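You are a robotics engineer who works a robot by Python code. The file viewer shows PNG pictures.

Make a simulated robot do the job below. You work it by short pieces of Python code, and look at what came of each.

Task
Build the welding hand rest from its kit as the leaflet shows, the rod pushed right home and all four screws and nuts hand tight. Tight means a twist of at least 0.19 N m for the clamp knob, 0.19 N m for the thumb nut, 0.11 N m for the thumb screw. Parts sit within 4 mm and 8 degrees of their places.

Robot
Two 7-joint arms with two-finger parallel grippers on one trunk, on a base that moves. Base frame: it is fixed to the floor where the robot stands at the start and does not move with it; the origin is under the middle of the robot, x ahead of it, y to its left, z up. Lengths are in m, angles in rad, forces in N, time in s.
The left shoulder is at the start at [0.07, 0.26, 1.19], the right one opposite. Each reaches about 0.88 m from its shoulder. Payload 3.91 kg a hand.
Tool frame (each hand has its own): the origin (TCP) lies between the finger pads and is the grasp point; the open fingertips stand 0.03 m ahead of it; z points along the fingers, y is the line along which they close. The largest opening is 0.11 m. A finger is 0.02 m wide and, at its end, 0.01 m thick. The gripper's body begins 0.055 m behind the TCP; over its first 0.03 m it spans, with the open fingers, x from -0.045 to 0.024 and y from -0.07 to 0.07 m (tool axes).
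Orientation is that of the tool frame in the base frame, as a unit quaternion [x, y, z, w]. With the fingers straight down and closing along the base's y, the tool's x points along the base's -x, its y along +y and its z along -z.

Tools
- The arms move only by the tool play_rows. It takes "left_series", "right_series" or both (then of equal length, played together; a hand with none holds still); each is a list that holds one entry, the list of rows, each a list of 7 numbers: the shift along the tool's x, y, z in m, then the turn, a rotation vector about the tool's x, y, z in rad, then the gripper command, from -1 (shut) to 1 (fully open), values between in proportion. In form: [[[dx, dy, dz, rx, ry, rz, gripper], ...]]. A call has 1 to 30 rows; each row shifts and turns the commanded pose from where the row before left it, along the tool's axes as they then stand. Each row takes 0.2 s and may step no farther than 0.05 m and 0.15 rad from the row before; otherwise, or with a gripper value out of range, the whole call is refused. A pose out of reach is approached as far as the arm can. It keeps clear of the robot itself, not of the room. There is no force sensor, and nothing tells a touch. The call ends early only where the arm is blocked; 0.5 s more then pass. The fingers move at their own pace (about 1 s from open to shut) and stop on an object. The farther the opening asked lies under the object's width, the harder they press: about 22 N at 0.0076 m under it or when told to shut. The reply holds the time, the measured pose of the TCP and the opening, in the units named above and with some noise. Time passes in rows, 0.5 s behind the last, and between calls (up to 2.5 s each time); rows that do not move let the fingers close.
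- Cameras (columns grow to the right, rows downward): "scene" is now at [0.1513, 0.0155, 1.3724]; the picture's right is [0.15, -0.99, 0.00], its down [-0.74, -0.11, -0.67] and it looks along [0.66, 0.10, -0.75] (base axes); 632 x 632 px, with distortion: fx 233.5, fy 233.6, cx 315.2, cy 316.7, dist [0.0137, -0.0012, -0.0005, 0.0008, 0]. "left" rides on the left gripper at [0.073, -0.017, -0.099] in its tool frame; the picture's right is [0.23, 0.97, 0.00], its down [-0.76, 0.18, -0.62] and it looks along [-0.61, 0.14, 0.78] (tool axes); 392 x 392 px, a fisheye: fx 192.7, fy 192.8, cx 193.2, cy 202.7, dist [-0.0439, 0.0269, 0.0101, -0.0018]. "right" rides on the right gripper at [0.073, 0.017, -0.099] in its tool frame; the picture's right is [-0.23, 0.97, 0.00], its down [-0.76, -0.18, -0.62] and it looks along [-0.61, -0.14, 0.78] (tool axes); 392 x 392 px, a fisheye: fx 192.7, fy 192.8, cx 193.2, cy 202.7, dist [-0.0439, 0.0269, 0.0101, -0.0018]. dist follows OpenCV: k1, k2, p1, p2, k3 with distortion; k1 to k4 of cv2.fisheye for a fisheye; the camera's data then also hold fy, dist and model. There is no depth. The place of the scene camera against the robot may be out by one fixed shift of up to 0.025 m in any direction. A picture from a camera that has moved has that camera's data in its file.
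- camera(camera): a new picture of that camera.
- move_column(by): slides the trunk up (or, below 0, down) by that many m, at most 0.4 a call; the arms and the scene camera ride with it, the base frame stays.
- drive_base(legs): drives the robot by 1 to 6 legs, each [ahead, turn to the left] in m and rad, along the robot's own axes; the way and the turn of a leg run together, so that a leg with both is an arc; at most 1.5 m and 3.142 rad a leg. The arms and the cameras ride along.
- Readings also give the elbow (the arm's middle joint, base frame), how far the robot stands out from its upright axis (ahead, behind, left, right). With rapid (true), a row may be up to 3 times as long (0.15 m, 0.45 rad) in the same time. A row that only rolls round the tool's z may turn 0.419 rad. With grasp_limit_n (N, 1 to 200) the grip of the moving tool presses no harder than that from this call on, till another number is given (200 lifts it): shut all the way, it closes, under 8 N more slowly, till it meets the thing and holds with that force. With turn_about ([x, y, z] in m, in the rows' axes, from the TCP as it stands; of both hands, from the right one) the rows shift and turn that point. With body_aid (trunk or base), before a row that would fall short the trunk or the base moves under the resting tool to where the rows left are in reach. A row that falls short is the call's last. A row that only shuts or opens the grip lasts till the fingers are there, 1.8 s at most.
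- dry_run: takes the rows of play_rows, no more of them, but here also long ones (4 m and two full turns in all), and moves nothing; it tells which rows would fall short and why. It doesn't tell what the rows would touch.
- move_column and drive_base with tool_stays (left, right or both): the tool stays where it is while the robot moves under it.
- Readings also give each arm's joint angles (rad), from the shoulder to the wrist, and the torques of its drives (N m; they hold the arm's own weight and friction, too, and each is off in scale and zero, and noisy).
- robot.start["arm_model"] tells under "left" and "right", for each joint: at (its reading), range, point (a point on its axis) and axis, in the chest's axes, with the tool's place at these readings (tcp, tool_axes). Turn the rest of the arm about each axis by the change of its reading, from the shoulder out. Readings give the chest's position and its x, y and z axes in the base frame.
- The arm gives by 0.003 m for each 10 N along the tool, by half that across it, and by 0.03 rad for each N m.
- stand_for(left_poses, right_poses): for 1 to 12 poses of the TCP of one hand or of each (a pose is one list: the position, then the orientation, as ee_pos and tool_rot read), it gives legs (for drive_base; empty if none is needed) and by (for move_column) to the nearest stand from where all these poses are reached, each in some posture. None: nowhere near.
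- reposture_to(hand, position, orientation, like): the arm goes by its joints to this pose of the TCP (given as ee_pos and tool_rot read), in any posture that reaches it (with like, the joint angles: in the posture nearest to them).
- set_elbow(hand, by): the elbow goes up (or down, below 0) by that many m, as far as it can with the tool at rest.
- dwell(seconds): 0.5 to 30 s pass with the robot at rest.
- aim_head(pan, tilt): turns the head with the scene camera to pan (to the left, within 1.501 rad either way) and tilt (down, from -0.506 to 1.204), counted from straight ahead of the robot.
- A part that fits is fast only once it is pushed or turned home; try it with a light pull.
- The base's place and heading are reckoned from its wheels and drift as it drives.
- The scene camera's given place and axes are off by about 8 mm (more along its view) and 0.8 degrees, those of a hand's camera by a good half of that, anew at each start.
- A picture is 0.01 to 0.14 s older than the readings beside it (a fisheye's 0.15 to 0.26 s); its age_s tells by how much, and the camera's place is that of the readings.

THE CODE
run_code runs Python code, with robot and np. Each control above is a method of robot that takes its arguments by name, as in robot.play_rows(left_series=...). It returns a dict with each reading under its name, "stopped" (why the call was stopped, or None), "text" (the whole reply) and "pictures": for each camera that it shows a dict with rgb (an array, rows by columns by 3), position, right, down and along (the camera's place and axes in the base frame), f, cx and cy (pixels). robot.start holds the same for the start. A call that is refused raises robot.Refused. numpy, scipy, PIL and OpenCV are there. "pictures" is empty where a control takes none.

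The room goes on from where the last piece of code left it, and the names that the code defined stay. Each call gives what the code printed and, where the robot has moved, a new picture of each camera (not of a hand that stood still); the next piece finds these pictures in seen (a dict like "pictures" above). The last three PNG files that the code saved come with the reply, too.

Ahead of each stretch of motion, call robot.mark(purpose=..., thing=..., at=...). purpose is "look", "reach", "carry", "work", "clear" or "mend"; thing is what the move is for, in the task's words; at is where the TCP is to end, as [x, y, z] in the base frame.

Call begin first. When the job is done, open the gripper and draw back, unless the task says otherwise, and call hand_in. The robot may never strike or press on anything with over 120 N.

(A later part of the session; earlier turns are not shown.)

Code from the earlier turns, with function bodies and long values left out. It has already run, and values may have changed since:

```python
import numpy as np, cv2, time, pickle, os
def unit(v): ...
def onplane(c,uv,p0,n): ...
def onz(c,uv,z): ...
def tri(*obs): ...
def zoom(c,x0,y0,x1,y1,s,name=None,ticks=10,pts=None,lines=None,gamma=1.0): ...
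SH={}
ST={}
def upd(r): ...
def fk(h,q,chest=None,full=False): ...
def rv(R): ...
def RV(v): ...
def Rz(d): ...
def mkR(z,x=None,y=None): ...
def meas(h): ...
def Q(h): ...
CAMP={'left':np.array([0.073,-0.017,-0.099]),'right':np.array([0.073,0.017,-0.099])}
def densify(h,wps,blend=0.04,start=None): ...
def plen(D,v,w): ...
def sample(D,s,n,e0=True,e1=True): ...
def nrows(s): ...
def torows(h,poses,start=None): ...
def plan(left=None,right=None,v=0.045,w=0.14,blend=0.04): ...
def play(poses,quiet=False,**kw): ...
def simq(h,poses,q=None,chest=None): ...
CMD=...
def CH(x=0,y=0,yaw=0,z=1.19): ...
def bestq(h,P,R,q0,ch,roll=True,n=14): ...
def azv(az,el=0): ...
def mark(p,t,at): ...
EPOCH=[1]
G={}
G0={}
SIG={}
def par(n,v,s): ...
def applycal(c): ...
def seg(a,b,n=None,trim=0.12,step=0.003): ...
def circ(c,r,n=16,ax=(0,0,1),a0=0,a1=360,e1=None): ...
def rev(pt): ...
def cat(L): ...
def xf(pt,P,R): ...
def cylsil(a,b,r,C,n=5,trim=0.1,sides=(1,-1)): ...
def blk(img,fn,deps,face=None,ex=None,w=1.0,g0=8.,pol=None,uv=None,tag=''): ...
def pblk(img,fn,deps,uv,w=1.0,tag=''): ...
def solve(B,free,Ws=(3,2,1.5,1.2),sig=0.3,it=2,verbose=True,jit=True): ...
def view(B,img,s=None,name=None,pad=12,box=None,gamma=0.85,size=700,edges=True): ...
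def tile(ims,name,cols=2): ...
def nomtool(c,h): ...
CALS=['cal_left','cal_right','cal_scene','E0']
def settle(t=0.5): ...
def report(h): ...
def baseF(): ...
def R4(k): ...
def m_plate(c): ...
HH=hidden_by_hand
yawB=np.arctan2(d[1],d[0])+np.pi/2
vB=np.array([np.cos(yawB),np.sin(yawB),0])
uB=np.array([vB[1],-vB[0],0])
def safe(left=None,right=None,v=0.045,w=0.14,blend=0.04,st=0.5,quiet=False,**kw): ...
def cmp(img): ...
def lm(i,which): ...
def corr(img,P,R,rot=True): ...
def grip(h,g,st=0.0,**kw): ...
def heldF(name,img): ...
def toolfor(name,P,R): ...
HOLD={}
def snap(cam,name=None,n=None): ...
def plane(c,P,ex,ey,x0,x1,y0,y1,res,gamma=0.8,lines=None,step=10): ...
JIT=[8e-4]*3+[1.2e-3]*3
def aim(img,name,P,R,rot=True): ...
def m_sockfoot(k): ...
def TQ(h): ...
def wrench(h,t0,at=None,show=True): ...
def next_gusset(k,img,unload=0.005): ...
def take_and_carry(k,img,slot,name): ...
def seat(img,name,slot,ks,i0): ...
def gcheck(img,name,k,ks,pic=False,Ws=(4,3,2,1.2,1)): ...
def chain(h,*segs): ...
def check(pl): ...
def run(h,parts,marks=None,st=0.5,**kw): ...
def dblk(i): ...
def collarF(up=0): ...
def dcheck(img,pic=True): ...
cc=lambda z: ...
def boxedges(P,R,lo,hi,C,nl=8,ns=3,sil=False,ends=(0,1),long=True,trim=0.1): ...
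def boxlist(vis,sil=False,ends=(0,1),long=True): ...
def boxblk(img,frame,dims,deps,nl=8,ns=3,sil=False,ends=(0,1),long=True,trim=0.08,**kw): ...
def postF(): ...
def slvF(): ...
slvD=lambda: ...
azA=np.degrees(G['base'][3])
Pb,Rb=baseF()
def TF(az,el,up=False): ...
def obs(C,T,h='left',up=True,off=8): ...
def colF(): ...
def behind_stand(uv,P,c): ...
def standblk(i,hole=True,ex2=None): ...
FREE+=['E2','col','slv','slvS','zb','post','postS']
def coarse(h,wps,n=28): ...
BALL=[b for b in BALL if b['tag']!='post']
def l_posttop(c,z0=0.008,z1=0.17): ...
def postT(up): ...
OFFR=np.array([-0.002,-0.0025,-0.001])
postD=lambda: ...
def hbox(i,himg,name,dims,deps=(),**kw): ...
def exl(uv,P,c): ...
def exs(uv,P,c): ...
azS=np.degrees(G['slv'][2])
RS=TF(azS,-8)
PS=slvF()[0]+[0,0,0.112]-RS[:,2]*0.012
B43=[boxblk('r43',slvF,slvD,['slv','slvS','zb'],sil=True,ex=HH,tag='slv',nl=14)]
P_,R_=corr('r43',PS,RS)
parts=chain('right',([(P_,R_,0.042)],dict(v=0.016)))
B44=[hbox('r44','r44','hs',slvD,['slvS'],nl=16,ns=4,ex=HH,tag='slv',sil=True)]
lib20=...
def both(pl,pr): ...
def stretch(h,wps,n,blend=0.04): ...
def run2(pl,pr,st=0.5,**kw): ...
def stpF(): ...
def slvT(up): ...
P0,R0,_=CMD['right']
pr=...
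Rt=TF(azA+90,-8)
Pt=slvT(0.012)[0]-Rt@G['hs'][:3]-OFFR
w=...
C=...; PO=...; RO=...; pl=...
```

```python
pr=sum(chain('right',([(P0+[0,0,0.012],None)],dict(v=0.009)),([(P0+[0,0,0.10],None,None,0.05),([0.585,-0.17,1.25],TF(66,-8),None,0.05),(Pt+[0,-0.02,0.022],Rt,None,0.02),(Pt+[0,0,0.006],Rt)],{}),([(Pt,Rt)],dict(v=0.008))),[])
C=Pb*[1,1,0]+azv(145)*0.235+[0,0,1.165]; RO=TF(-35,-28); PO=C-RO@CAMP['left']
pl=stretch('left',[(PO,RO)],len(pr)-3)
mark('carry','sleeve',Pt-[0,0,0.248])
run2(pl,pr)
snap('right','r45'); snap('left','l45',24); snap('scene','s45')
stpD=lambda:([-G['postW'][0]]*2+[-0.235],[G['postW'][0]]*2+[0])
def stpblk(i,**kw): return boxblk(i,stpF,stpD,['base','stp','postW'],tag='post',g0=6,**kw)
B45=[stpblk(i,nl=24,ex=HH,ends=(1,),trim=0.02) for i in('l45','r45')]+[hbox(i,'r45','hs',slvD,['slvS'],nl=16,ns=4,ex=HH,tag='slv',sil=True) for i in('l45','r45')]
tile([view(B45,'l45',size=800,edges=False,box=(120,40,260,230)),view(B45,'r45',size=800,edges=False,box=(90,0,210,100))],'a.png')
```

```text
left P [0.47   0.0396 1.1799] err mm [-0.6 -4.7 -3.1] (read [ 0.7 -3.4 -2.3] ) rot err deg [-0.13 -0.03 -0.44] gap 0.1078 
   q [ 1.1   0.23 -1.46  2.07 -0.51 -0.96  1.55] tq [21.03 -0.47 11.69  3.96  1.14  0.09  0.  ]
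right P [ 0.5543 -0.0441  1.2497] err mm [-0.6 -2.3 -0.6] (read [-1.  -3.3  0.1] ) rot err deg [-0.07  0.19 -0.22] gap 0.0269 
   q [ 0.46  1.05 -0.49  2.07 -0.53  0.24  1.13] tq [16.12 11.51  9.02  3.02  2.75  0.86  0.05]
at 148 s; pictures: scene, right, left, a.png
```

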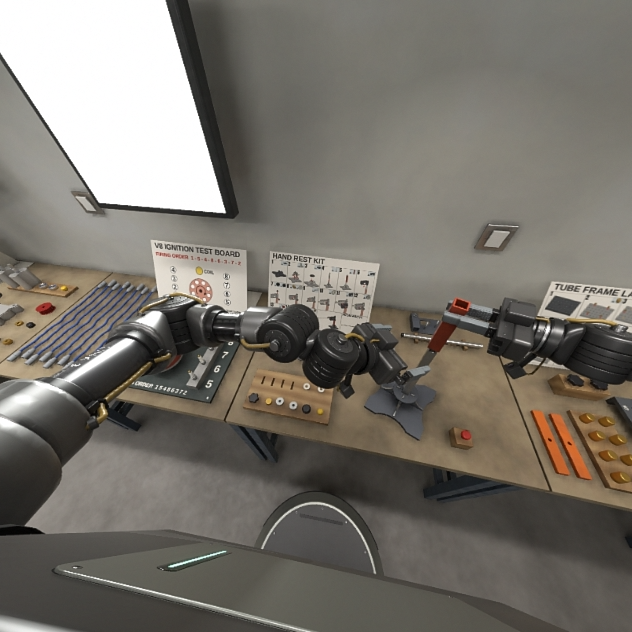

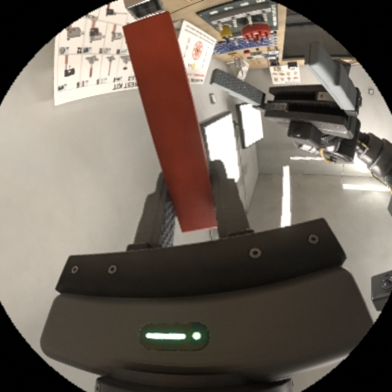

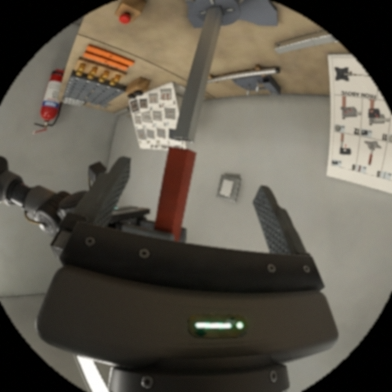

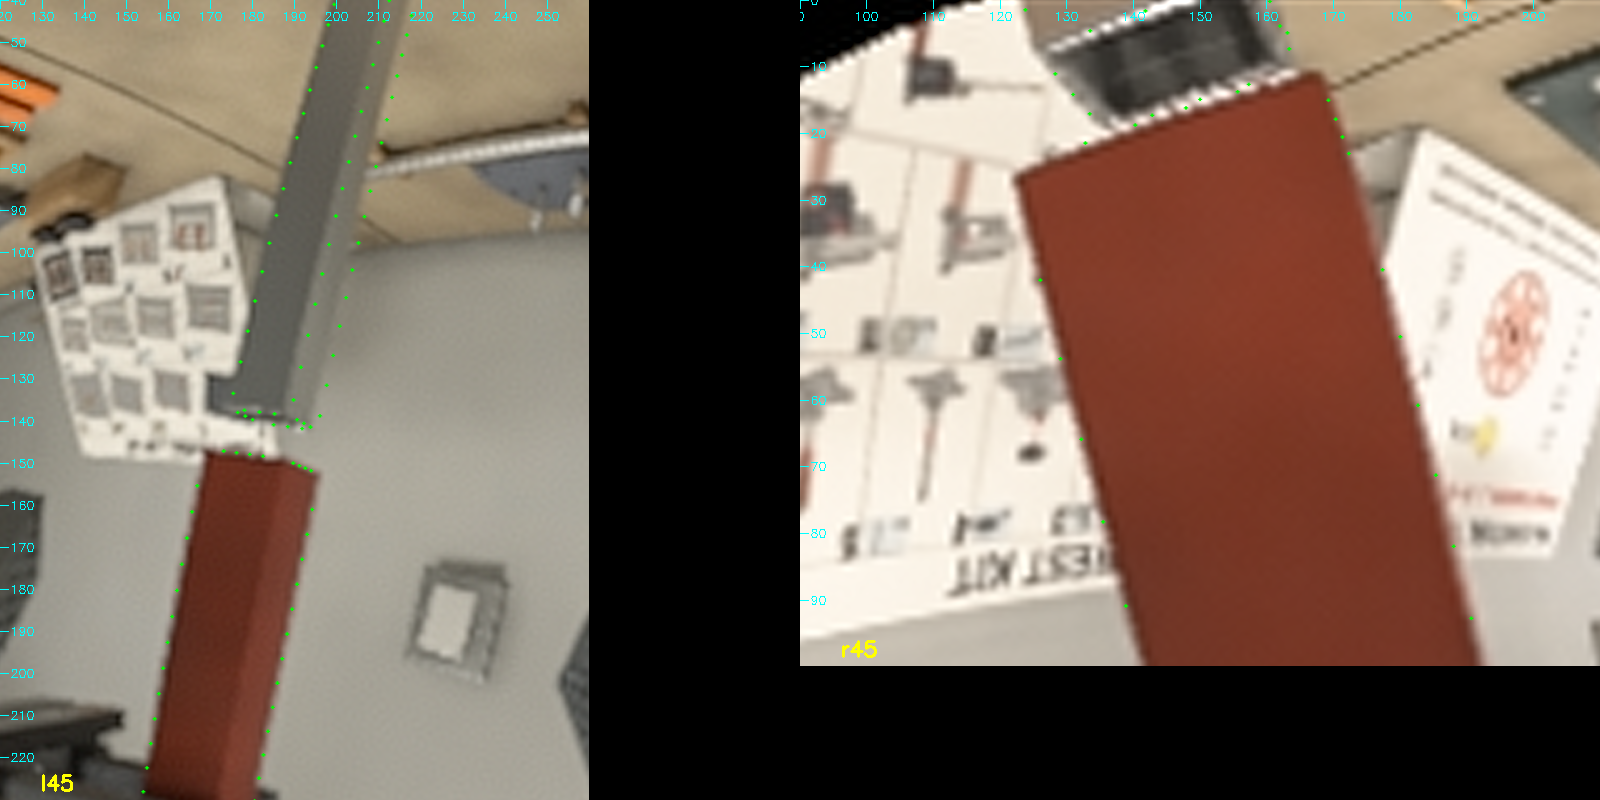

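```python
def exsl(uv,P,c): return (uv[:,0]<412)&(uv[:,1]<392)|(P[:,2]>1.11)&(P[:,2]<1.125)
B45=[stpblk('l45',nl=24,ex=HH,ends=(),trim=0.02),stpblk('r45',nl=60,ns=5,ex=HH,ends=(1,),trim=0.005),stpblk('s45',nl=24,ends=(),sil=True,ex=lambda uv,P,c:(P[:,2]<1.03)|(P[:,2]>1.105))]
B45+=[hbox(i,'r45','hs',slvD,['slvS'],nl=16,ns=4,ex=HH if i!='s45' else(lambda uv,P,c:(P[:,2]>1.215)&(P[:,2]<1.268)),tag='slv',sil=(i!='l45')) for i in('l45','r45','s45')]
B45+=standblk('l45',False,ex2=lambda uv,P,c:np.abs(uv[:,0]-213)<9)+[blk('s45',m_plate,['base','baseS'],face=20,tag='plate',ex=lambda uv,P,c:uv[:,1]<392)]+lm('s45',['nutA','nutB','washA','washB'])
B45+=[pblk('l45',lambda c:xf((np.array([[-G['postW'][0],G['postW'][0],0]]),np.zeros((1,3))),*stpF())[0],['stp','base','postW'],(187.3,138.6),w=0.5)]
solve(B45,['hs','stp','slvS','postW'],Ws=(4,3,2,1.2,1),verbose=2); cmp('r45'); cmp('l45')
def relsq(name,img,P,R):
    Pg,Rg=heldF(name,img); d=(Pg-P)@R*1000
    k=min(range(4),key=lambda k:np.linalg.norm(rv(R.T@Rg@R4(k)))); a=np.degrees(rv(R.T@Rg@R4(k))); print(name,'in place frame mm',np.round(d,2),'deg',np.round(a,2)); return d,a,k
relsq('hs','r45',*stpF())
tile([view(B45,'l45',size=700,box=(155,115,215,175)),view(B45,'r45',size=700,box=(115,0,185,40))],'a.png')
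```

```text
hs         [111.89   0.41  25.31  -0.39   1.15   7.41] +- [0.14 0.08 0.34 3.81 2.35 1.31]
stp        [  0.16  -0.18 293.22   5.24] +- [0.49 0.28 0.41 6.65]
slvS       [ 12.74 136.88] +- [0.05 0.39]
postW      [9.59] +- [0.04]
  l45 post 71/72 0.33 | slv 46/64 0.27 | plate 18/56 0.28 | collar 14/28 0.35 |  2/2 0.46
  r45 post 20/200 0.34 | slv 38/48 0.36
  s45 post 17/48 0.44 | slv 36/48 0.33 | plate 28/56 0.15 | nutA 16/16 0.14 | nutB 16/16 0.17 | washA 16/16 0.14 | washB 12/16 0.24
r45 vs cmd: seen [-0.7 -1.1 -1.3] [-0.13  0.14  0.01] | cam [-0.9 -3.2  0. ] [-0.12  0.13 -0.12] | read [-1.  -3.3  0.1] [-0.15  0.18 -0.01] | fk [-1.2 -4.   0.6] [-0.15  0.01 -0.13]
l45 vs cmd: seen [-0.7 -2.6 -3.7] [-0.07 -0.02 -0.22] | cam [ 0.4 -4.6 -2.8] [-0.17 -0.01 -0.43] | read [ 0.7 -3.4 -2.3] [-0.19 -0.01 -0.43] | fk [ 1.1 -5.7 -3. ] [-0.2  0.  -0.4]
hs in place frame mm [ 0.58  1.31 11.24] deg [-0.24  0.52 -0.27]
at 148 s; pictures: a.png
```

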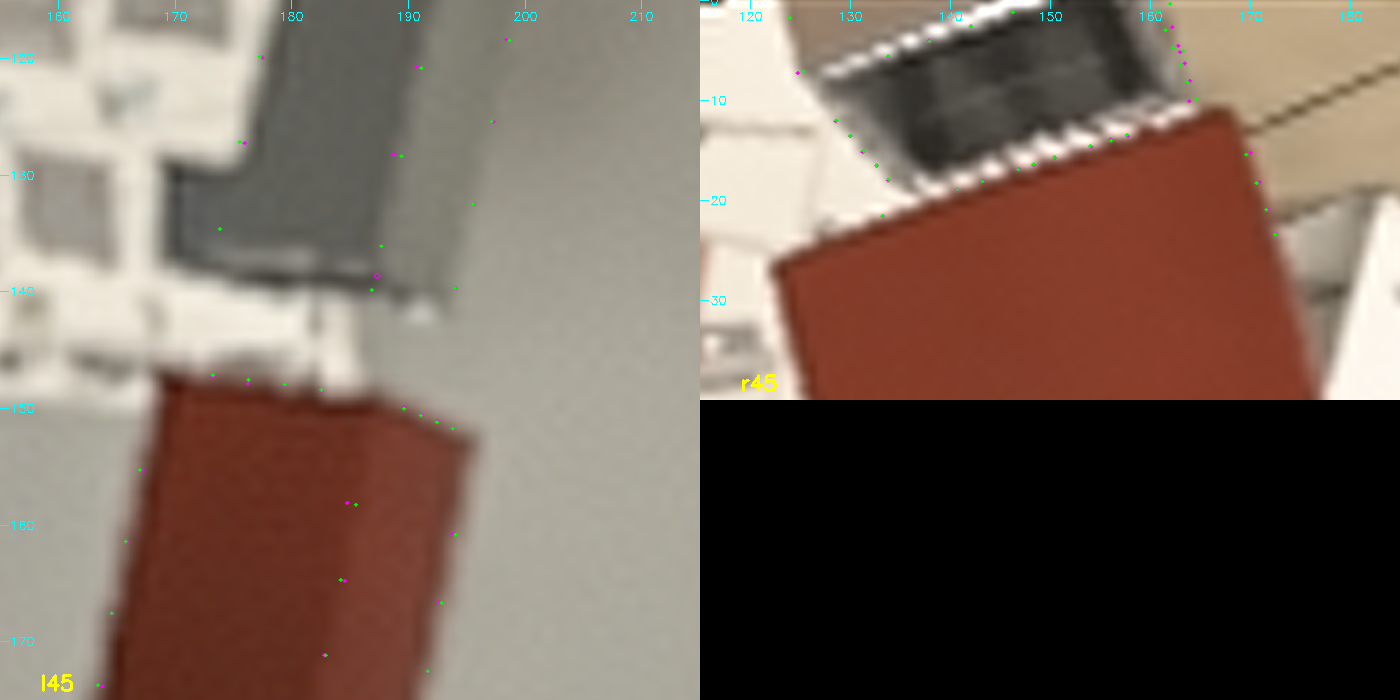

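```python
def slvT(up):
    P_,R_=stpF(); return P_+R_[:,2]*up,Rb@R4(1)
def scheck(n):
    r,l='r%d'%n,'l%d'%n; snap('right',r); snap('left',l,20)
    G['j_'+l]=G['j_l45'].copy(); G0['j_'+l]=G['j_l45'].copy(); SIG['j_'+l]=np.array(JIT)
    G['j_'+r]=G['j_r45'].copy(); G0['j_'+r]=G['j_r45'].copy(); SIG['j_'+r]=np.array(JIT)
    B=[stpblk(l,nl=24,ex=HH,ends=(),trim=0.04),stpblk(r,nl=60,ns=5,ex=lambda uv,P,c:uv[:,1]>26-(uv[:,0]-122)*0.33-2,ends=(1,),trim=0.005),hbox(l,r,'hs',slvD,['slvS'],nl=16,ns=4,ex=HH,tag='slv')]+standblk(l,False,ex2=lambda uv,P,c:np.abs(uv[:,0]-213)<9)
    solve(B,[],Ws=(3,2,1.2,1)); cmp(r); return relsq('hs',r,*stpF())
P_,R_=aim('r45','hs',*slvT(0.0035)); safe(right=[(P_,R_)],v=0.004)
d,a,k=scheck(46)
```

```text
right P [ 0.5519 -0.045   1.2416] err mm [-1.2 -1.6 -1. ] (read [-1.3 -2.7  0.8] ) rot err deg [-0.16  0.31 -0.15] gap 0.0269 
   q [ 0.44  1.04 -0.49  2.07 -0.51  0.25  1.1 ] tq [15.4  10.81  9.39  3.57  2.73  0.92 -0.05]
  l46 post 70/72 0.27 | slv 48/64 0.27 | plate 19/56 0.30 | collar 14/28 0.33
  r46 post 11/200 0.34
r46 vs cmd: seen [-0.4 -0.4 -1. ] [-0.09  0.29 -0.01] | cam [-1.  -2.6  0.2] [-0.13  0.29 -0.12] | read [-1.3 -2.7  0.8] [-0.14  0.34 -0.07] | fk [-0.7 -3.4  0.8] [-0.1   0.21 -0.15]
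hs in place frame mm [-0.08  0.81  3.86] deg [-0.02  0.12 -0.26]
at 150 s; pictures: scene, right
```

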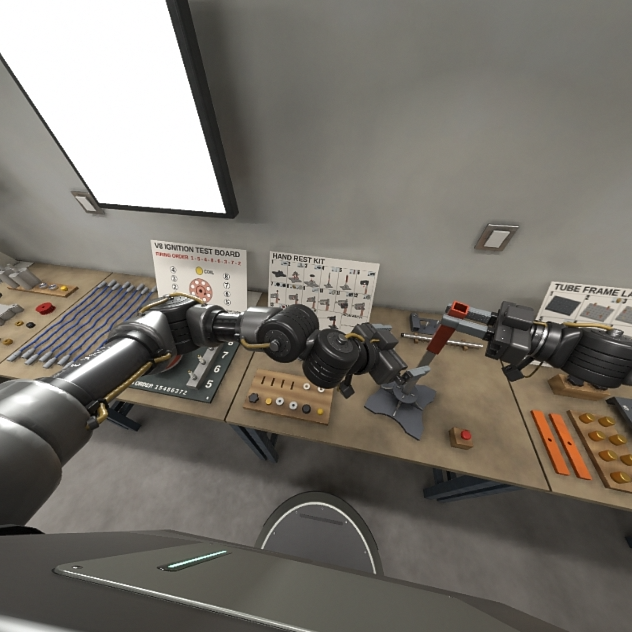

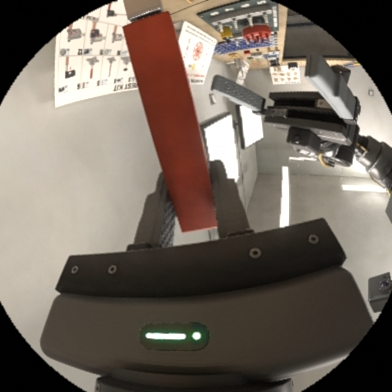

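```python
t0=TQ('right'); 
Pa,Ra=aim('r46','hs',*slvT(0.002),rot=False); Pc,Rc=aim('r46','hs',*slvT(-0.007),rot=False)
mark('work','sleeve',Pc-[0,0,0.23])
safe(right=[(Pa,Ra,None,0),(Pc,Rc)],v=0.003,st=0); w=wrench('right',t0,stpF()[0]); print(fk('right',Q('right'))[0]-CMD['right'][0])
```

```text
right P [ 0.5548 -0.0468  1.2299] err mm [ 1.7 -2.6 -1.8] (read [ 1.5 -2.7 -0.8] ) rot err deg [-0.09  0.32 -0.17] gap 0.0269 
   q [ 0.42  1.04 -0.5   2.04 -0.51  0.26  1.07] tq [15.01 12.2   9.19  4.09  2.63  0.97 -0.01]
   push N [-0.8 -1.2  0.5] Nm [-0.01 -0.04 -0.05] dtq [-0.39  1.39 -0.2   0.52 -0.1   0.05  0.04]
[ 0.0011 -0.0037 -0.001 ]
at 151 s; pictures: scene, right
```

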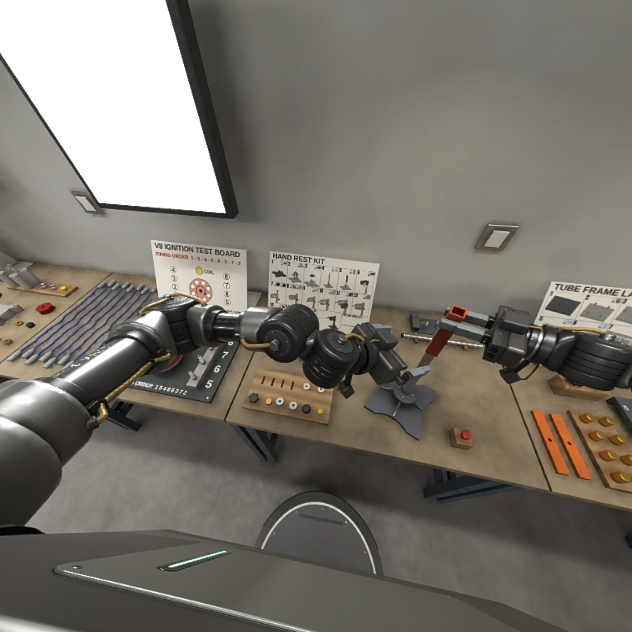

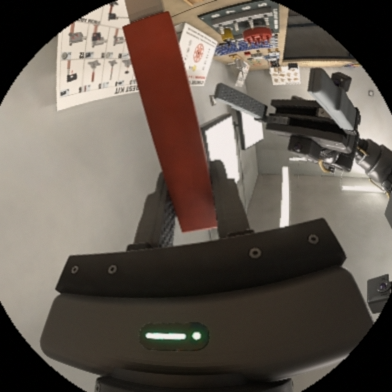

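```python
P0=CMD['right'][0]
safe(right=[(P0+[0,0,-0.224],None)],v=0.014,st=0); t1=TQ('right')
for k in range(4):
    P0=CMD['right'][0]; safe(right=[(P0+[0,0,-0.005],None)],v=0.0025,st=0,quiet=True); w=wrench('right',t1,Pb+[0,0,0.1]); print(ST['right_ee_pos'],fk('right',Q('right'))[0],CMD['right'][0])
    if w[2]<-8: break
settle(); snap('right','r47'); snap('left','l47',12)
tile([zoom(SH['r47'],70,0,230,80,6,gamma=0.7)],'a.png',1)
```

```text
right P [ 0.5535 -0.0465  1.0059] err mm [ 0.4 -2.3 -1.8] (read [-0.9 -2.9 -0.5] ) rot err deg [ 0.01  0.25 -0.15] gap 0.0269 
   q [ 0.3   0.8  -0.74  1.51 -0.42  0.54  0.56] tq [15.44  9.5   7.69  5.93  1.71  1.53 -0.05]
   push N [-0.5 -0.5 -1.9] Nm [ 0.04 -0.11  0.07] dtq [-1.58  0.74 -1.23 -0.66 -0.34 -0.23 -0.09]
[0.5536, -0.0466, 1.0032] [ 0.553  -0.0478  1.0036] [ 0.553  -0.0442  1.0027]
   push N [  0.9   0.3 -17. ] Nm [-0.02 -0.17  0.22] dtq [-6.57  0.63 -5.13 -5.29 -2.03 -2.87 -0.27]
[0.5539, -0.0466, 1.0031] [ 0.5521 -0.0482  1.0034] [ 0.553  -0.0442  0.9977]
at 157 s; pictures: scene, right, a.png
```

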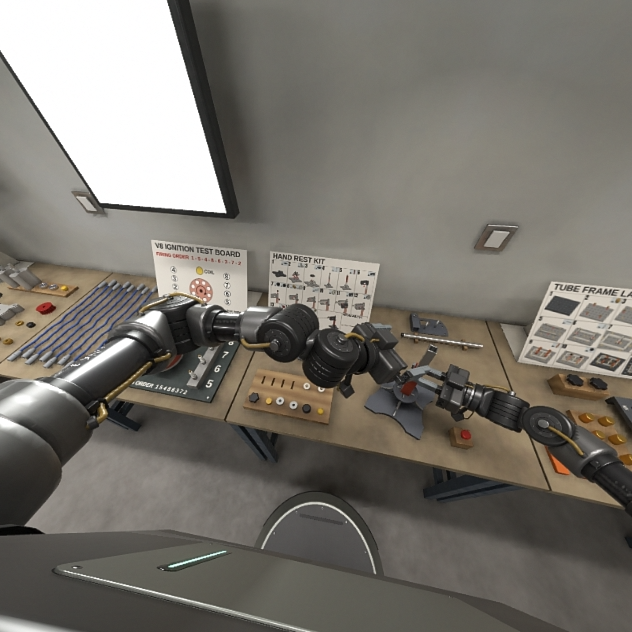

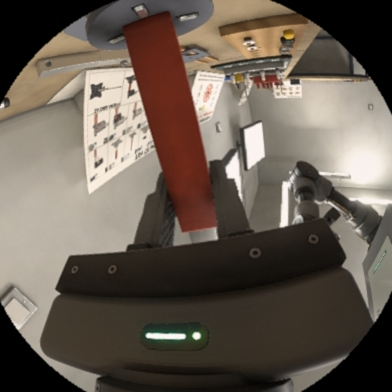

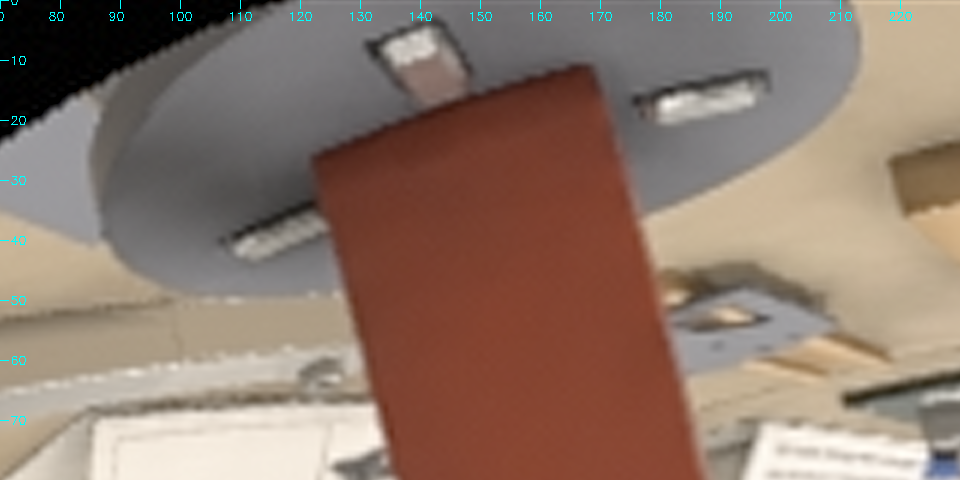

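```python
BALL+=B45[:2]+[b for b in B45 if b['tag'] in('plate','collar','nutA','nutB','washA','washB')]+B43+[b for b in B45 if b['tag']=='slv']
FREE+=['hs','stp','postW']; FREE=list(dict.fromkeys(FREE))
solve(BALL,FREE,Ws=(1.2,1.0),verbose=False)
for n in CALS+['E2','base','col','stp','zb','fing']: print(n,np.round(G[n]*1000,2))
for n in SH:
    if 'nom' in SH[n] and 'cam' in SH[n]: applycal(SH[n])
Pc=G['p_ckH'].copy(); Pc[2]=0.836
a=[plane(SH[i],Pc,uB,vB,-70,85,-55,55,0.2,step=10) for i in('l0','l5')]
pts={'nut':{'l4':(130.2,25.8),'s35':(415.3,315),'s1':(292.7,292.7)},'st1':{'l25':(385.8,231.6),'l31':(390,205.2),'l4':(103.3,19),'s35':(427.6,321.6),'s1':(305.1,294.3)},'st2':{'l25':(380.3,245.2),'l31':(385.3,222),'l4':(90.6,28.3),'s35':(438,319.8),'s1':(313.1,289.6)},
'f1':{'l25':(373,214),'l31':(376.3,191)},'f2':{'l25':(369.8,229.2),'l31':(373.8,207.5),'l4':(99,17.5)}}
for k,o in pts.items(): print(k,*tri(*[(SH[i],uv) for i,uv in o.items()]))
Ph=np.array([0.90,-0.07,0.824])
b=[plane(SH[i],Ph,uB,vB,-90,90,-60,70,0.235,step=10) for i in('s35','l4')]
tile(a+b,'a.png',2)
```

```text
cal_left [-1.65 -2.06 -7.    8.42 -1.65 -2.18]
cal_right [-0.17 -0.82  0.56 -2.36  4.8  -0.06]
cal_scene [ 7.56 -4.2  13.88 -7.2  -2.84  9.68]
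E0 [ 0.41  0.18  0.28  0.06 -0.11  0.06]
E2 [-0.78 -0.61  3.45  0.1   0.17 -0.29]
base [ 553.56  -34.93  830.5  -102.09]
col [ 0.25  0.01 56.19 -0.34]
stp [  0.21  -0.29 293.23   6.41]
zb [819.96]
fing [ 9.56 29.71  0.69]
nut [0.9276 0.0055 0.8519] [0.2304 0.5087 0.3792]
st1 [ 0.9003 -0.0458  0.8656] [0.9454 0.2498 0.7458 0.541  0.3016]
st2 [ 0.926  -0.0816  0.8669] [0.5477 0.5271 0.5925 0.3721 0.5086]
f1 [ 0.913  -0.0478  0.8165] [0.1529 0.1514]
f2 [ 0.9278 -0.0803  0.8248] [0.216  0.4955 0.3696]
at 157 s; pictures: a.png
```

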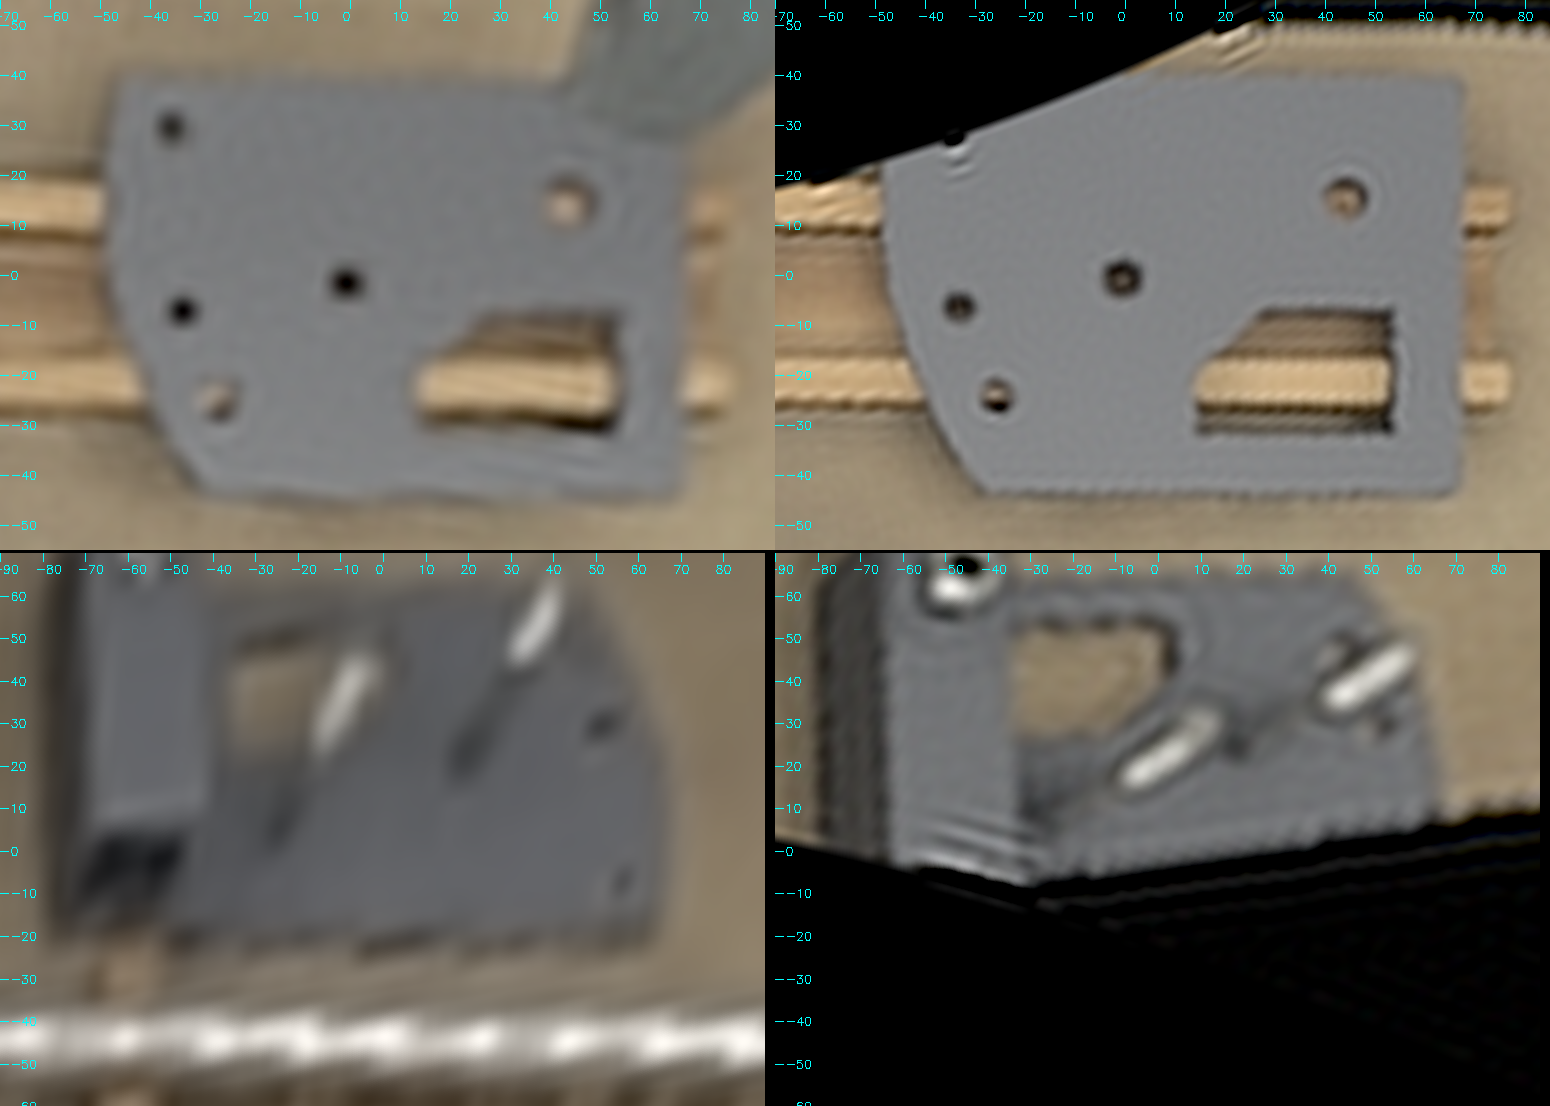

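```python
for i,p_ in(('s35',(400,309.5)),('s35',(486,319.5)),('s1',(348,275)),('s1',(260,298)),('l4',(150,34.5))): print(i,onz(SH[i],p_,0.82)@vB)
sw=tri((SH['s35'],(497,237)),(SH['s1'],(319,202)),(SH['l4'],(41,178)),(SH['r2'],(160,237))); print('switch',sw,sw[0]@vB)
for i,p_ in(('s35',(236,216)),('s35',(100,207))): print('panel',onplane(SH[i],p_,vB*0.93,vB))
RH=TF(17.2,-77,up=True); PH=np.array([0.9126,0.001,0.857])-RH[:,2]*0.0
for hd,dd in((-25,0.17),(-25,0.19),(-25,0.21)):
    ch=CH(*(azv(hd)*dd)[:2],hd,1.419)
    for dz in(0,0.10):
        q,m=bestq('left',PH-RH[:,2]*dz,RH,np.array([1.1,0.6,-1.8,0.8,-0.8,0.2,-0.6]),ch); print(hd,dd,dz,round(m,2),np.round(q,2),np.round(fk('left',q,ch,True)[2][3],2))
```

```text
s35 0.937617019148413
s35 0.9425670147317677
s1 0.938088266665068
s1 0.9480647029541694
l4 0.9429912213525322
switch (array([ 1.023 , -0.1188,  1.1908]), array([1.1472, 0.7536, 0.7348, 1.3571])) 0.9417843677294728
panel [0.7522 0.7139 1.196 ]
panel [0.5811 1.265  1.1819]
-25 0.17 0 0.05 [ 1.09  0.15 -2.51  0.21 -0.61  0.47 -0.14] [0.64 0.03 1.22]
-25 0.17 0.1 0.51 [ 1.37  0.47 -2.03  0.98 -0.95 -0.08 -0.24] [0.7  0.12 1.33]
-25 0.19 0 0.48 [ 1.14  0.31 -2.08  0.52 -0.78  0.08 -0.39] [0.68 0.07 1.25]
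-25 0.19 0.1 0.52 [ 1.38  0.52 -2.04  1.12 -0.95 -0.14 -0.17] [0.72 0.13 1.34]
-25 0.21 0 0.64 [ 1.12  0.42 -1.9   0.72 -0.83 -0.12 -0.44] [0.71 0.1  1.26]
-25 0.21 0.1 0.51 [ 1.38  0.57 -2.03  1.23 -0.96 -0.2  -0.13] [0.73 0.14 1.34]
at 157 s; pictures: none, as the robot has not moved
```

```python
for tl in(8,15):
  RH=TF(17.2,-90+tl); PH=np.array([0.9126,0.001,0.857])
  for hd,dd in((-25,0.20),(-18,0.20)):
    ch=CH(*(azv(hd)*dd)[:2],hd,1.419)
    for dz in(0,0.06,0.25):
        q,m=bestq('left',PH-RH[:,2]*dz,RH,np.array([1.1,0.6,-1.6,0.8,-0.8,-0.2,2.5]),ch); print(tl,hd,dd,dz,round(m,2),np.round(q,2),np.round(fk('left',q,ch,True)[2][3],2))
  for hd,px in((-14,0),(-18,0),(-25,0)):
    ch=CH(px,0,hd,1.419); o=[bestq('left',Pb+[-0.02,0,z],TF(azA,-tl,True),np.array([0.1,0,-0.7,2.0,1.1,-0.5,2.5]),ch) for z in(0.335,0.22)]; print('  place',tl,hd,[(round(float(m),2),np.round(q,2)) for q,m in o])
```

```text
8 -25 0.2 0 0.36 [ 1.12  0.28 -2.    0.4  -0.85  0.17  2.63] [0.68 0.05 1.24]
8 -25 0.2 0.06 0.4 [ 1.17  0.49 -1.64  0.8  -1.07 -0.2   2.6 ] [0.71 0.12 1.28]
8 -25 0.2 0.25 0.01 [ 1.5   0.67 -1.63  1.36 -1.44 -0.17  2.99] [0.73 0.18 1.4 ]
8 -18 0.2 0 -0.01 [ 1.1   0.   -2.57  0.19 -0.65  0.56  3.  ] [0.64 0.05 1.22]
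8 -18 0.2 0.06 0.43 [ 1.22  0.17 -1.83  0.47 -1.03 -0.    2.57] [0.68 0.09 1.28]
8 -18 0.2 0.25 0.05 [ 1.53  0.42 -1.69  1.18 -1.41 -0.12  2.95] [0.72 0.17 1.4 ]
  place 8 -14 [(0.27, array([ 0.13, -0.12, -0.84,  2.06,  1.19, -0.47,  2.53])), (0.18, array([-0.09, -0.2 , -0.55,  1.78,  0.71, -0.18,  2.82]))]
  place 8 -18 [(0.27, array([ 0.08, -0.13, -0.76,  2.12,  1.16, -0.45,  2.48])), (0.2, array([-0.13, -0.2 , -0.49,  1.83,  0.71, -0.17,  2.81]))]
  place 8 -25 [(0.28, array([ 0.01, -0.12, -0.65,  2.22,  1.16, -0.42,  2.43])), (0.2, array([-0.19, -0.2 , -0.38,  1.92,  0.7 , -0.16,  2.79]))]
15 -25 0.2 0 0.58 [ 1.02  0.41 -1.51  0.62 -0.89 -0.35  2.42] [0.68 0.1  1.23]
15 -25 0.2 0.06 0.39 [ 1.07  0.55 -1.45  0.98 -1.07 -0.49  2.61] [0.7  0.15 1.26]
15 -25 0.2 0.25 -0.03 [ 1.4   0.7  -1.5   1.46 -1.47 -0.35  3.  ] [0.72 0.19 1.37]
15 -18 0.2 0 0.11 [ 1.07 -0.02 -2.44  0.16 -0.71  0.37  2.9 ] [0.63 0.04 1.22]
15 -18 0.2 0.06 0.43 [ 1.15  0.29 -1.59  0.75 -1.04 -0.39  2.58] [0.68 0.13 1.27]
15 -18 0.2 0.25 -0.02 [ 1.44  0.44 -1.55  1.3  -1.47 -0.34  3.  ] [0.71 0.18 1.37]
  place 15 -14 [(0.18, array([ 0.15, -0.2 , -0.79,  2.09,  1.29, -0.59,  2.36])), (0.22, array([-0.04, -0.17, -0.64,  1.83,  0.87, -0.37,  2.78]))]
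  place 15 -18 [(0.18, array([ 0.1 , -0.22, -0.71,  2.16,  1.26, -0.57,  2.31])), (0.24, array([-0.07, -0.16, -0.57,  1.88,  0.87, -0.36,  2.76]))]
  place 15 -25 [(0.18, array([ 0.04, -0.22, -0.59,  2.27,  1.25, -0.54,  2.24])), (0.25, array([-0.13, -0.13, -0.49,  1.97,  0.9 , -0.35,  2.75]))]
at 157 s; pictures: none, as the robot has not moved
```

```python
hd=np.degrees(ST['robot x, y, heading'][2])
P0,R0,_=CMD['right']; PRk=Rz(hd)@np.array([0.42,-0.37,1.13]); RRk=TF(hd+45,-25)
pr=sum(chain('right',('raw',[(P0+[0,0,0.004],R0,0.0),(P0+[0,0,0.006],R0,0.05),(P0+[0,0,0.006],R0,0.05),(P0+[0,0,0.007]-R0[:,2]*0.003,R0,0.05)]),([(P0-R0[:,2]*0.08+[0,0,0.015],R0,0.06,0.035),(PRk,RRk,0.10)],{})),[])
PLk=Rz(hd)@np.array([0.56,0.37,1.16]); RLk=TF(hd-8,-68)
pl=stretch('left',[(PLk,RLk,0.06)],len(pr))
print(np.round(simq('left',pl)[-1],2),np.round(simq('right',pr)[-1],2))
mark('clear','sleeve',PRk)
run2(pl,pr,st=0)
mark('reach','head',PH)
r=upd(robot.drive_base(legs=[[0.0,float(np.radians(-25-hd))],[0.20,0.0]])); print(r['stopped']); settle(); print(ST['text'])
```

```text
[ 1.47  0.98 -1.46  1.85 -1.32 -0.29  2.25  0.  ] [-0.39  1.5  -0.32  2.14  0.05  0.11  1.05  0.  ]
left P [0.4016 0.5305 1.1578] err mm [-1.3 -6.3 -2.2] (read [ 0.2 -7.  -1.7] ) rot err deg [-0.23 -0.02 -0.41] gap 0.0602 
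   q [ 1.51  0.98 -1.54  1.88 -1.27 -0.29  2.27] tq [21.27  1.15 11.88  0.56  0.38 -0.14  0.01]
right P [ 0.5196 -0.209   1.128 ] err mm [-0.4 -1.8 -2. ] (read [-1.3 -1.2 -0.1] ) rot err deg [-0.16  0.24 -0.15] gap 0.1 
   q [-0.26  1.53 -0.49  2.14  0.1   0.11  1.05] tq [ 7.77 15.89  6.72  3.07  1.73  0.63 -0.07]
None
clock: 165.0
left_ee_pos: [0.8397, -0.0029, 1.1571]
left_tool_rot: [0.291, 0.938, -0.059, 0.182]
left_finger_gap: 0.0602
left_joint angles: [1.506, 0.981, -1.539, 1.876, -1.267, -0.295, 2.271]
left_joint torques: [20.85, 1.33, 11.92, 0.42, 0.45, -0.07, -0.02]
left_elbow: [0.6954, 0.2826, 1.4118]
right_ee_pos: [0.3944, -0.6024, 1.1289]
right_tool_rot: [-0.137, 0.834, 0.088, 0.528]
right_finger_gap: 0.1
right_joint angles: [-0.265, 1.529, -0.492, 2.142, 0.106, 0.113, 1.047]
right_joint torques: [7.98, 15.85, 6.67, 2.54, 1.66, 0.56, -0.01]
right_elbow: [-0.0197, -0.6986, 1.3903]
trunk travel left (down, up): [-0.936, 0.004]
robot x, y, heading: [0.1785, -0.0892, -0.45]
stands out: [0.584, 0.284, 0.628, 0.708]
chest position: [0.1796, -0.0873, 1.4261]
chest axes: [[0.8988, -0.4384, -0.0008], [0.4384, 0.8988, 0.0001], [0.0007, -0.0005, 1.0]]
head pan, tilt: [0.15, 0.843]
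at 165 s; pictures: scene, right, left
```

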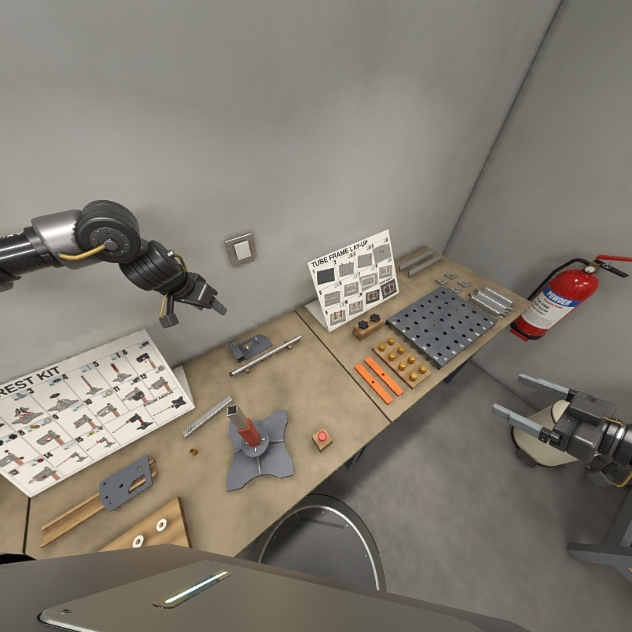

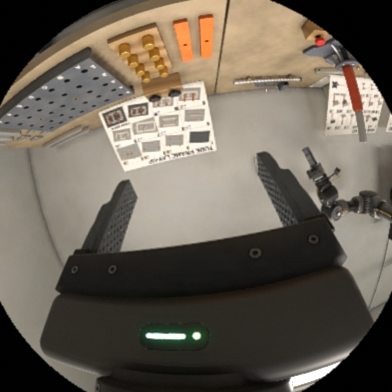

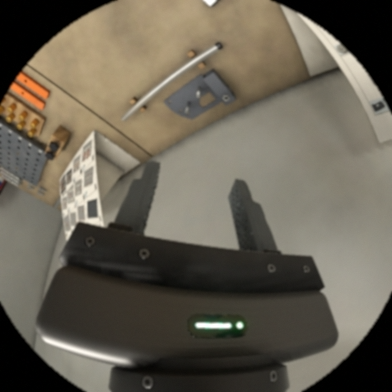

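```python
lib21=r'''
def resync(h):
    c=robot.camera(camera=h)['pictures'][h]; Pn,Rn=nomtool(c,h); Pr,Rr_=meas(h); Pf,Rf=fk(h,Q(h))
    CMD[h]=((Pn+Pr+Pf)/3,RV((rv(Rr_@Rn.T)+rv(Rf@Rn.T))/3)@Rn,CMD[h][2])
def newepoch():
    EPOCH[0]+=1; par('E%d'%EPOCH[0],G['E%d'%(EPOCH[0]-1)],[0.004,0.004,0.008,3e-4,3e-4,3e-4]); resync('left'); resync('right')
# cheek outline in its own plane: p to the left of the pivot, q up
def ck2(parts='owh'):
    pr,qt,qb,ra=G['ckS']; sp,sq_,rp,rs=G['ckH']; L=[]; V=lambda p,q:np.array([0,p,q])
    pt,pb=np.sqrt(ra**2-qt**2),np.sqrt(ra**2-qb**2); ax=(-1,0,0)
    if 'o' in parts or 'O' in parts:
        L+=[seg(V(-pr,qt),V(pt,qt),10,0.06),seg(V(pb,qb),V(-pr,qb),9,0.07),circ(V(0,0),ra,9,ax,np.degrees(-np.arcsin(qt/ra))+3,np.degrees(-np.arcsin(qb/ra))-3,[0,1,0])]
    if 'o' in parts: L.append(seg(V(-pr,qb),V(-pr,qt),8,0.08))
    if 'w' in parts:
        w0,w1,wt,wb=G['ckW']; L+=[seg(V(w0,wb),V(w1,wb),5,0.12),seg(V(w0,wt),V(w0,wb),3,0.2),seg(V(w1-0.02,wt),V(w0,wt),3,0.2)]
    if 'h' in parts: L+=[rev(circ(V(0,0),rp,10,ax)),rev(circ(V(sp,sq_),rs,10,ax))]
    if 'p' in parts:
        x=G['ckP']; L+=[rev(circ(V(x[2*k],x[2*k+1]),x[6],8,ax)) for k in range(3)]
    return cat(L)
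def headPivot(): return np.array([G['hdS'][2],G['hdS'][3],G['hdS'][4]])
def l_hplate(parts='Ow'): return xf(ck2(parts),headPivot(),np.eye(3))
def stud(k):
    p=headPivot()+k*np.array([0,G['ckH'][0],G['ckH'][1]]); return p,np.array([G['stS'][0],p[1],p[2]])
hdD=lambda:([-G['hdS'][0]]*2+[0],[G['hdS'][0]]*2+[G['hdS'][1]])
def nutC(): return np.array([G['knN'][0],0,G['knN'][1]])
HDEP=['hdS','ckS','ckH','ckW','ckP','stS','knN']
def hits_box(P,C,F,lo,hi):
    Po,Ro=F; c=(C-Po)@Ro; D=(P-Po)@Ro-c
    with np.errstate(all='ignore'): t0=(np.array(lo)-c)/D; t1=(np.array(hi)-c)/D
    a=np.minimum(t0,t1).max(1); b=np.maximum(t0,t1).min(1); return (a<b)&(a>0)&(b<1.02)&(a<0.985)
def headblk(i,frame,deps,parts='Owp',ex2=None,tube=True,studs=True,nut=True):
    base=HH if ex2 is None else(lambda uv,P,c:HH(uv,P,c)|ex2(uv,P,c))
    def ex(uv,P,c):
        lo,hi=hdD(); o=base(uv,P,c)|hits_box(P,c['_C'],frame(),np.array(lo)-0.001,np.array(hi)+0.001)
        for k in(0,1):
            a,b=stud(k); o|=hits_box(P,c['_C'],frame(),b-0.004,a+[-0.001,0.004,0.004])
        return o
    B=[blk(i,lambda c:xf(l_hplate(parts),*frame()),deps+HDEP,ex=ex,tag='hplate',g0=6)]
    if tube: B.append(boxblk(i,frame,hdD,deps+['hdS'],nl=8,ns=3,ex=base,tag='htube',g0=6))
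    if studs:
        def fn(c):
            Po,Ro=frame(); return cat([cylsil(Po+Ro@(stud(k)[0]*0.45+stud(k)[1]*0.55),Po+Ro@stud(k)[1],G['stS'][1],c['_C'],4,0.15) for k in(0,1)])
        B.append(blk(i,fn,deps+HDEP,ex=base,tag='studs'))
    if nut: B.append(blk(i,lambda c:xf(circ(nutC(),G['knN'][2],10,(-1,0,0)),*frame()),deps+HDEP,ex=base,tag='nut',w=0.6))
    return B
'''
exec(lib21); newepoch()
snap('left','l48',30); snap('scene','s48'); snap('right','r48')
par('ckS',[0.023,0.025,-0.058,0.0935],0.002); par('ckH',[0.0445,-0.015,0.0043,0.0037],0.002); par('ckW',[-0.009,0.030,-0.022,-0.046],0.003); par('ckP',[0.080,0.015,0.0775,-0.0215,0.0705,-0.039,0.003],0.002)
Pv=Pc+uB*0.0445+vB*0.015; par('ck',[Pv[0],Pv[1],0.836,yawB],[0.005,0.005,0.003,0.05])
def ckF():
    x,y,z,a=G['ck']; return np.array([x,y,z]),mkR([np.cos(a),np.sin(a),0],x=[0,0,-1])
CDEP=['ck','ckS','ckH','ckW','ckP']
Bs48=standblk('s48',False,ex2=lambda uv,P,c:(np.abs(uv[:,0]-(233+(uv[:,1]-410)*0.65))<12)&(uv[:,1]<445))+lm('s48',['washA','washB']); solve(Bs48,['E3'],Ws=(4,3,2,1.2))
Bck=[blk(i,lambda c:xf(ck2('owhp'),*ckF()),CDEP,ex=HH,tag='ck',g0=6) for i in('l0','l5','s0','s1','s48','l6')]
solve(Bck,CDEP,Ws=(2.5,2,1.2),jit=False)
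par('hdS',[0.0132,0.083,0.0087,0.037,0.058],[0.0004,0.004,0.0015,0.003,0.004]); par('stS',[-0.034,0.0035],[0.004,0.001]); par('knN',[-0.0185,0.014,0.0068],[0.003,0.004,0.002])
o=Ph+uB*(-0.064)+vB*0.062; par('head',[o[0],o[1],yawB],[0.01,0.01,0.1])
def headL():
    x,y,a=G['head']; return np.array([x,y,G['zb'][0]+G['hdS'][0]]),mkR([-np.cos(a),-np.sin(a),0],x=[0,0,-1])
applycal(SH['l48'])
BH=headblk('l48',headL,['head','zb'])+headblk('s48',headL,['head','zb'],parts='Ow',studs=False)
tile([view(BH,'l48',size=800,edges=False),view(BH,'s48',size=800,edges=False)],'a.png')
```

```text
E3         [ 5.19 -0.6   2.48  0.11  0.19 -0.22] +- [1.21 1.35 1.52 0.3  0.3  0.29]
  s48 plate 43/56 0.31 | collar 20/28 0.26 | washA 16/16 0.27 | washB 16/16 0.17
ck         [599.78 291.3  833.6  298.37] +- [0.13 0.11 0.13 2.29]
ckS        [ 23.83  25.09 -59.21  93.57] +- [0.16 0.2  0.16 0.15]
ckH        [ 44.95 -16.31   4.42   3.73] +- [0.16 0.19 0.08 0.08]
ckW        [ -9.84  30.   -22.15 -47.38] +- [0.2  3.   0.19 0.17]
ckP        [ 80.15  14.12  77.86 -22.26  71.09 -39.98   2.86] +- [0.26 0.32 0.17 0.24 0.2  0.24 0.06]
  l0 ck 87/91 0.44
  l5 ck 76/91 0.32
  s0 ck 91/91 0.34
  s1 ck 91/91 0.27
  s48 ck 91/91 0.25
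  l6 ck 67/91 0.23
at 165 s; pictures: a.png
```

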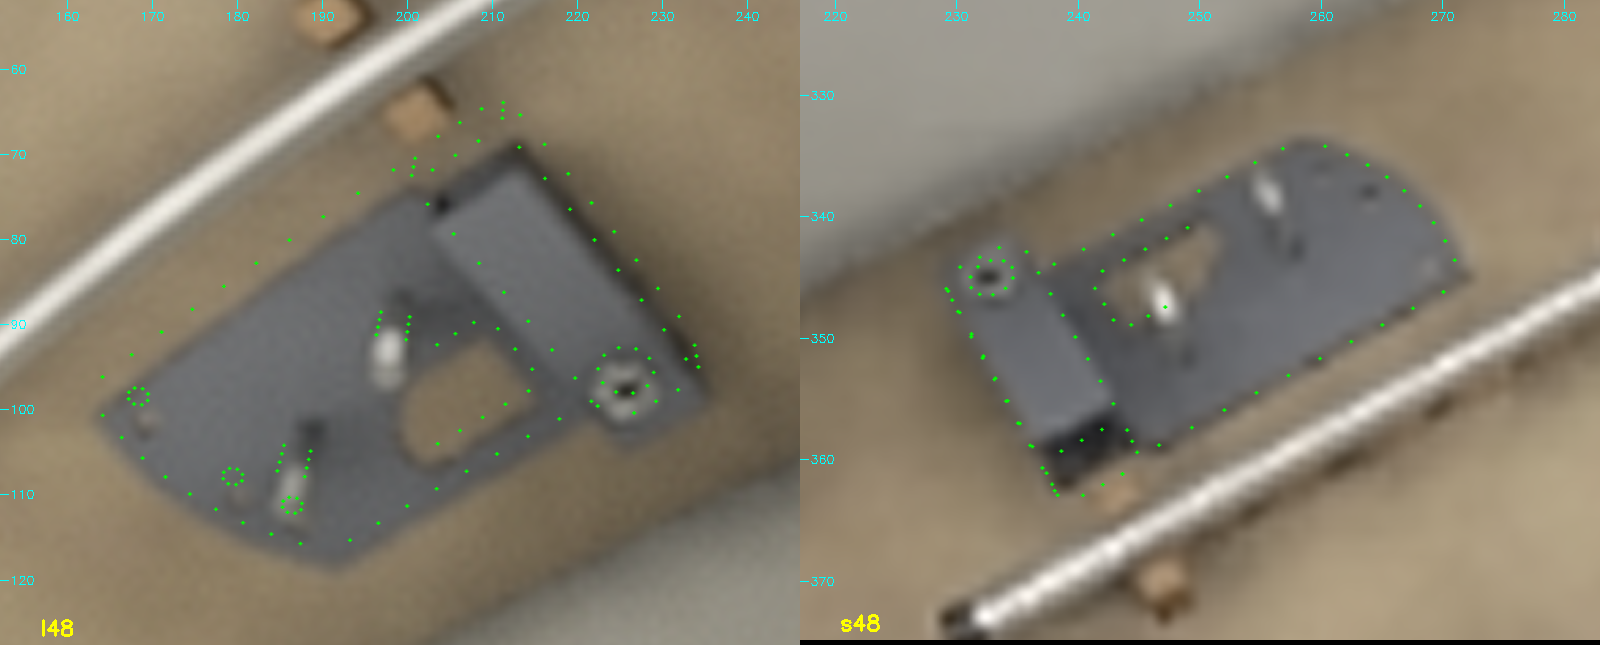

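```python
BALL+=Bs48+Bck; FREE+=['E3']+CDEP
solve(BH[:4],['head'],Ws=(6,4,3,2),jit=False,verbose=False)
BH+=headblk('s35',headL,['head','zb'],parts='Ow',studs=True)+[b for i in('l25','l31') for b in headblk(i,headL,['head','zb'],parts='p',tube=False,nut=False)]
BH+=[pblk(i,(lambda k:lambda c:xf((stud(k)[1][None],np.zeros((1,3))),*headL())[0])(k),['head','zb']+HDEP,uv,w=0.5) for i,k,uv in(('l25',0,(385.8,231.6)),('l25',1,(380.3,245.2)),('l31',0,(390,205.2)),('l31',1,(385.3,222)))]
sv=G['head'].copy()
solve(BH+Bs48+[b for b in BALL if b['img'] in('s35','l25','l31')],['head','hdS','stS','knN','E3'],Ws=(3,2,1.5,1.2),verbose=1); cmp('l48')
tile([view(BH,'l48',size=800),view(BH,'s48',size=700)],'a.png')
```

```text
head       [941.52  10.56 317.47] +- [0.64 0.31 2.52]
hdS        [13.5  80.79 11.72 39.9  57.76] +- [0.1  0.66 0.59 0.32 0.65]
stS        [-32.74   2.52] +- [0.82 0.09]
knN        [-17.24  16.73   5.28] +- [1.3  0.97 0.32]
E3         [ 2.99 -0.68  4.05  0.11  0.28 -0.29] +- [0.77 1.12 1.22 0.3  0.29 0.28]
l48 vs cmd: seen [ 2.2  2.9 -1.2] [0.02 0.1  0.22] | cam [ 0.  0. -0.] [-0.  0.  0.] | read [-0.1  0.  -0.6] [-0.04 -0.03 -0.13] | fk [ 0.6 -0.1 -0. ] [ 0.05 -0.03  0.08]
at 165 s; pictures: a.png
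```

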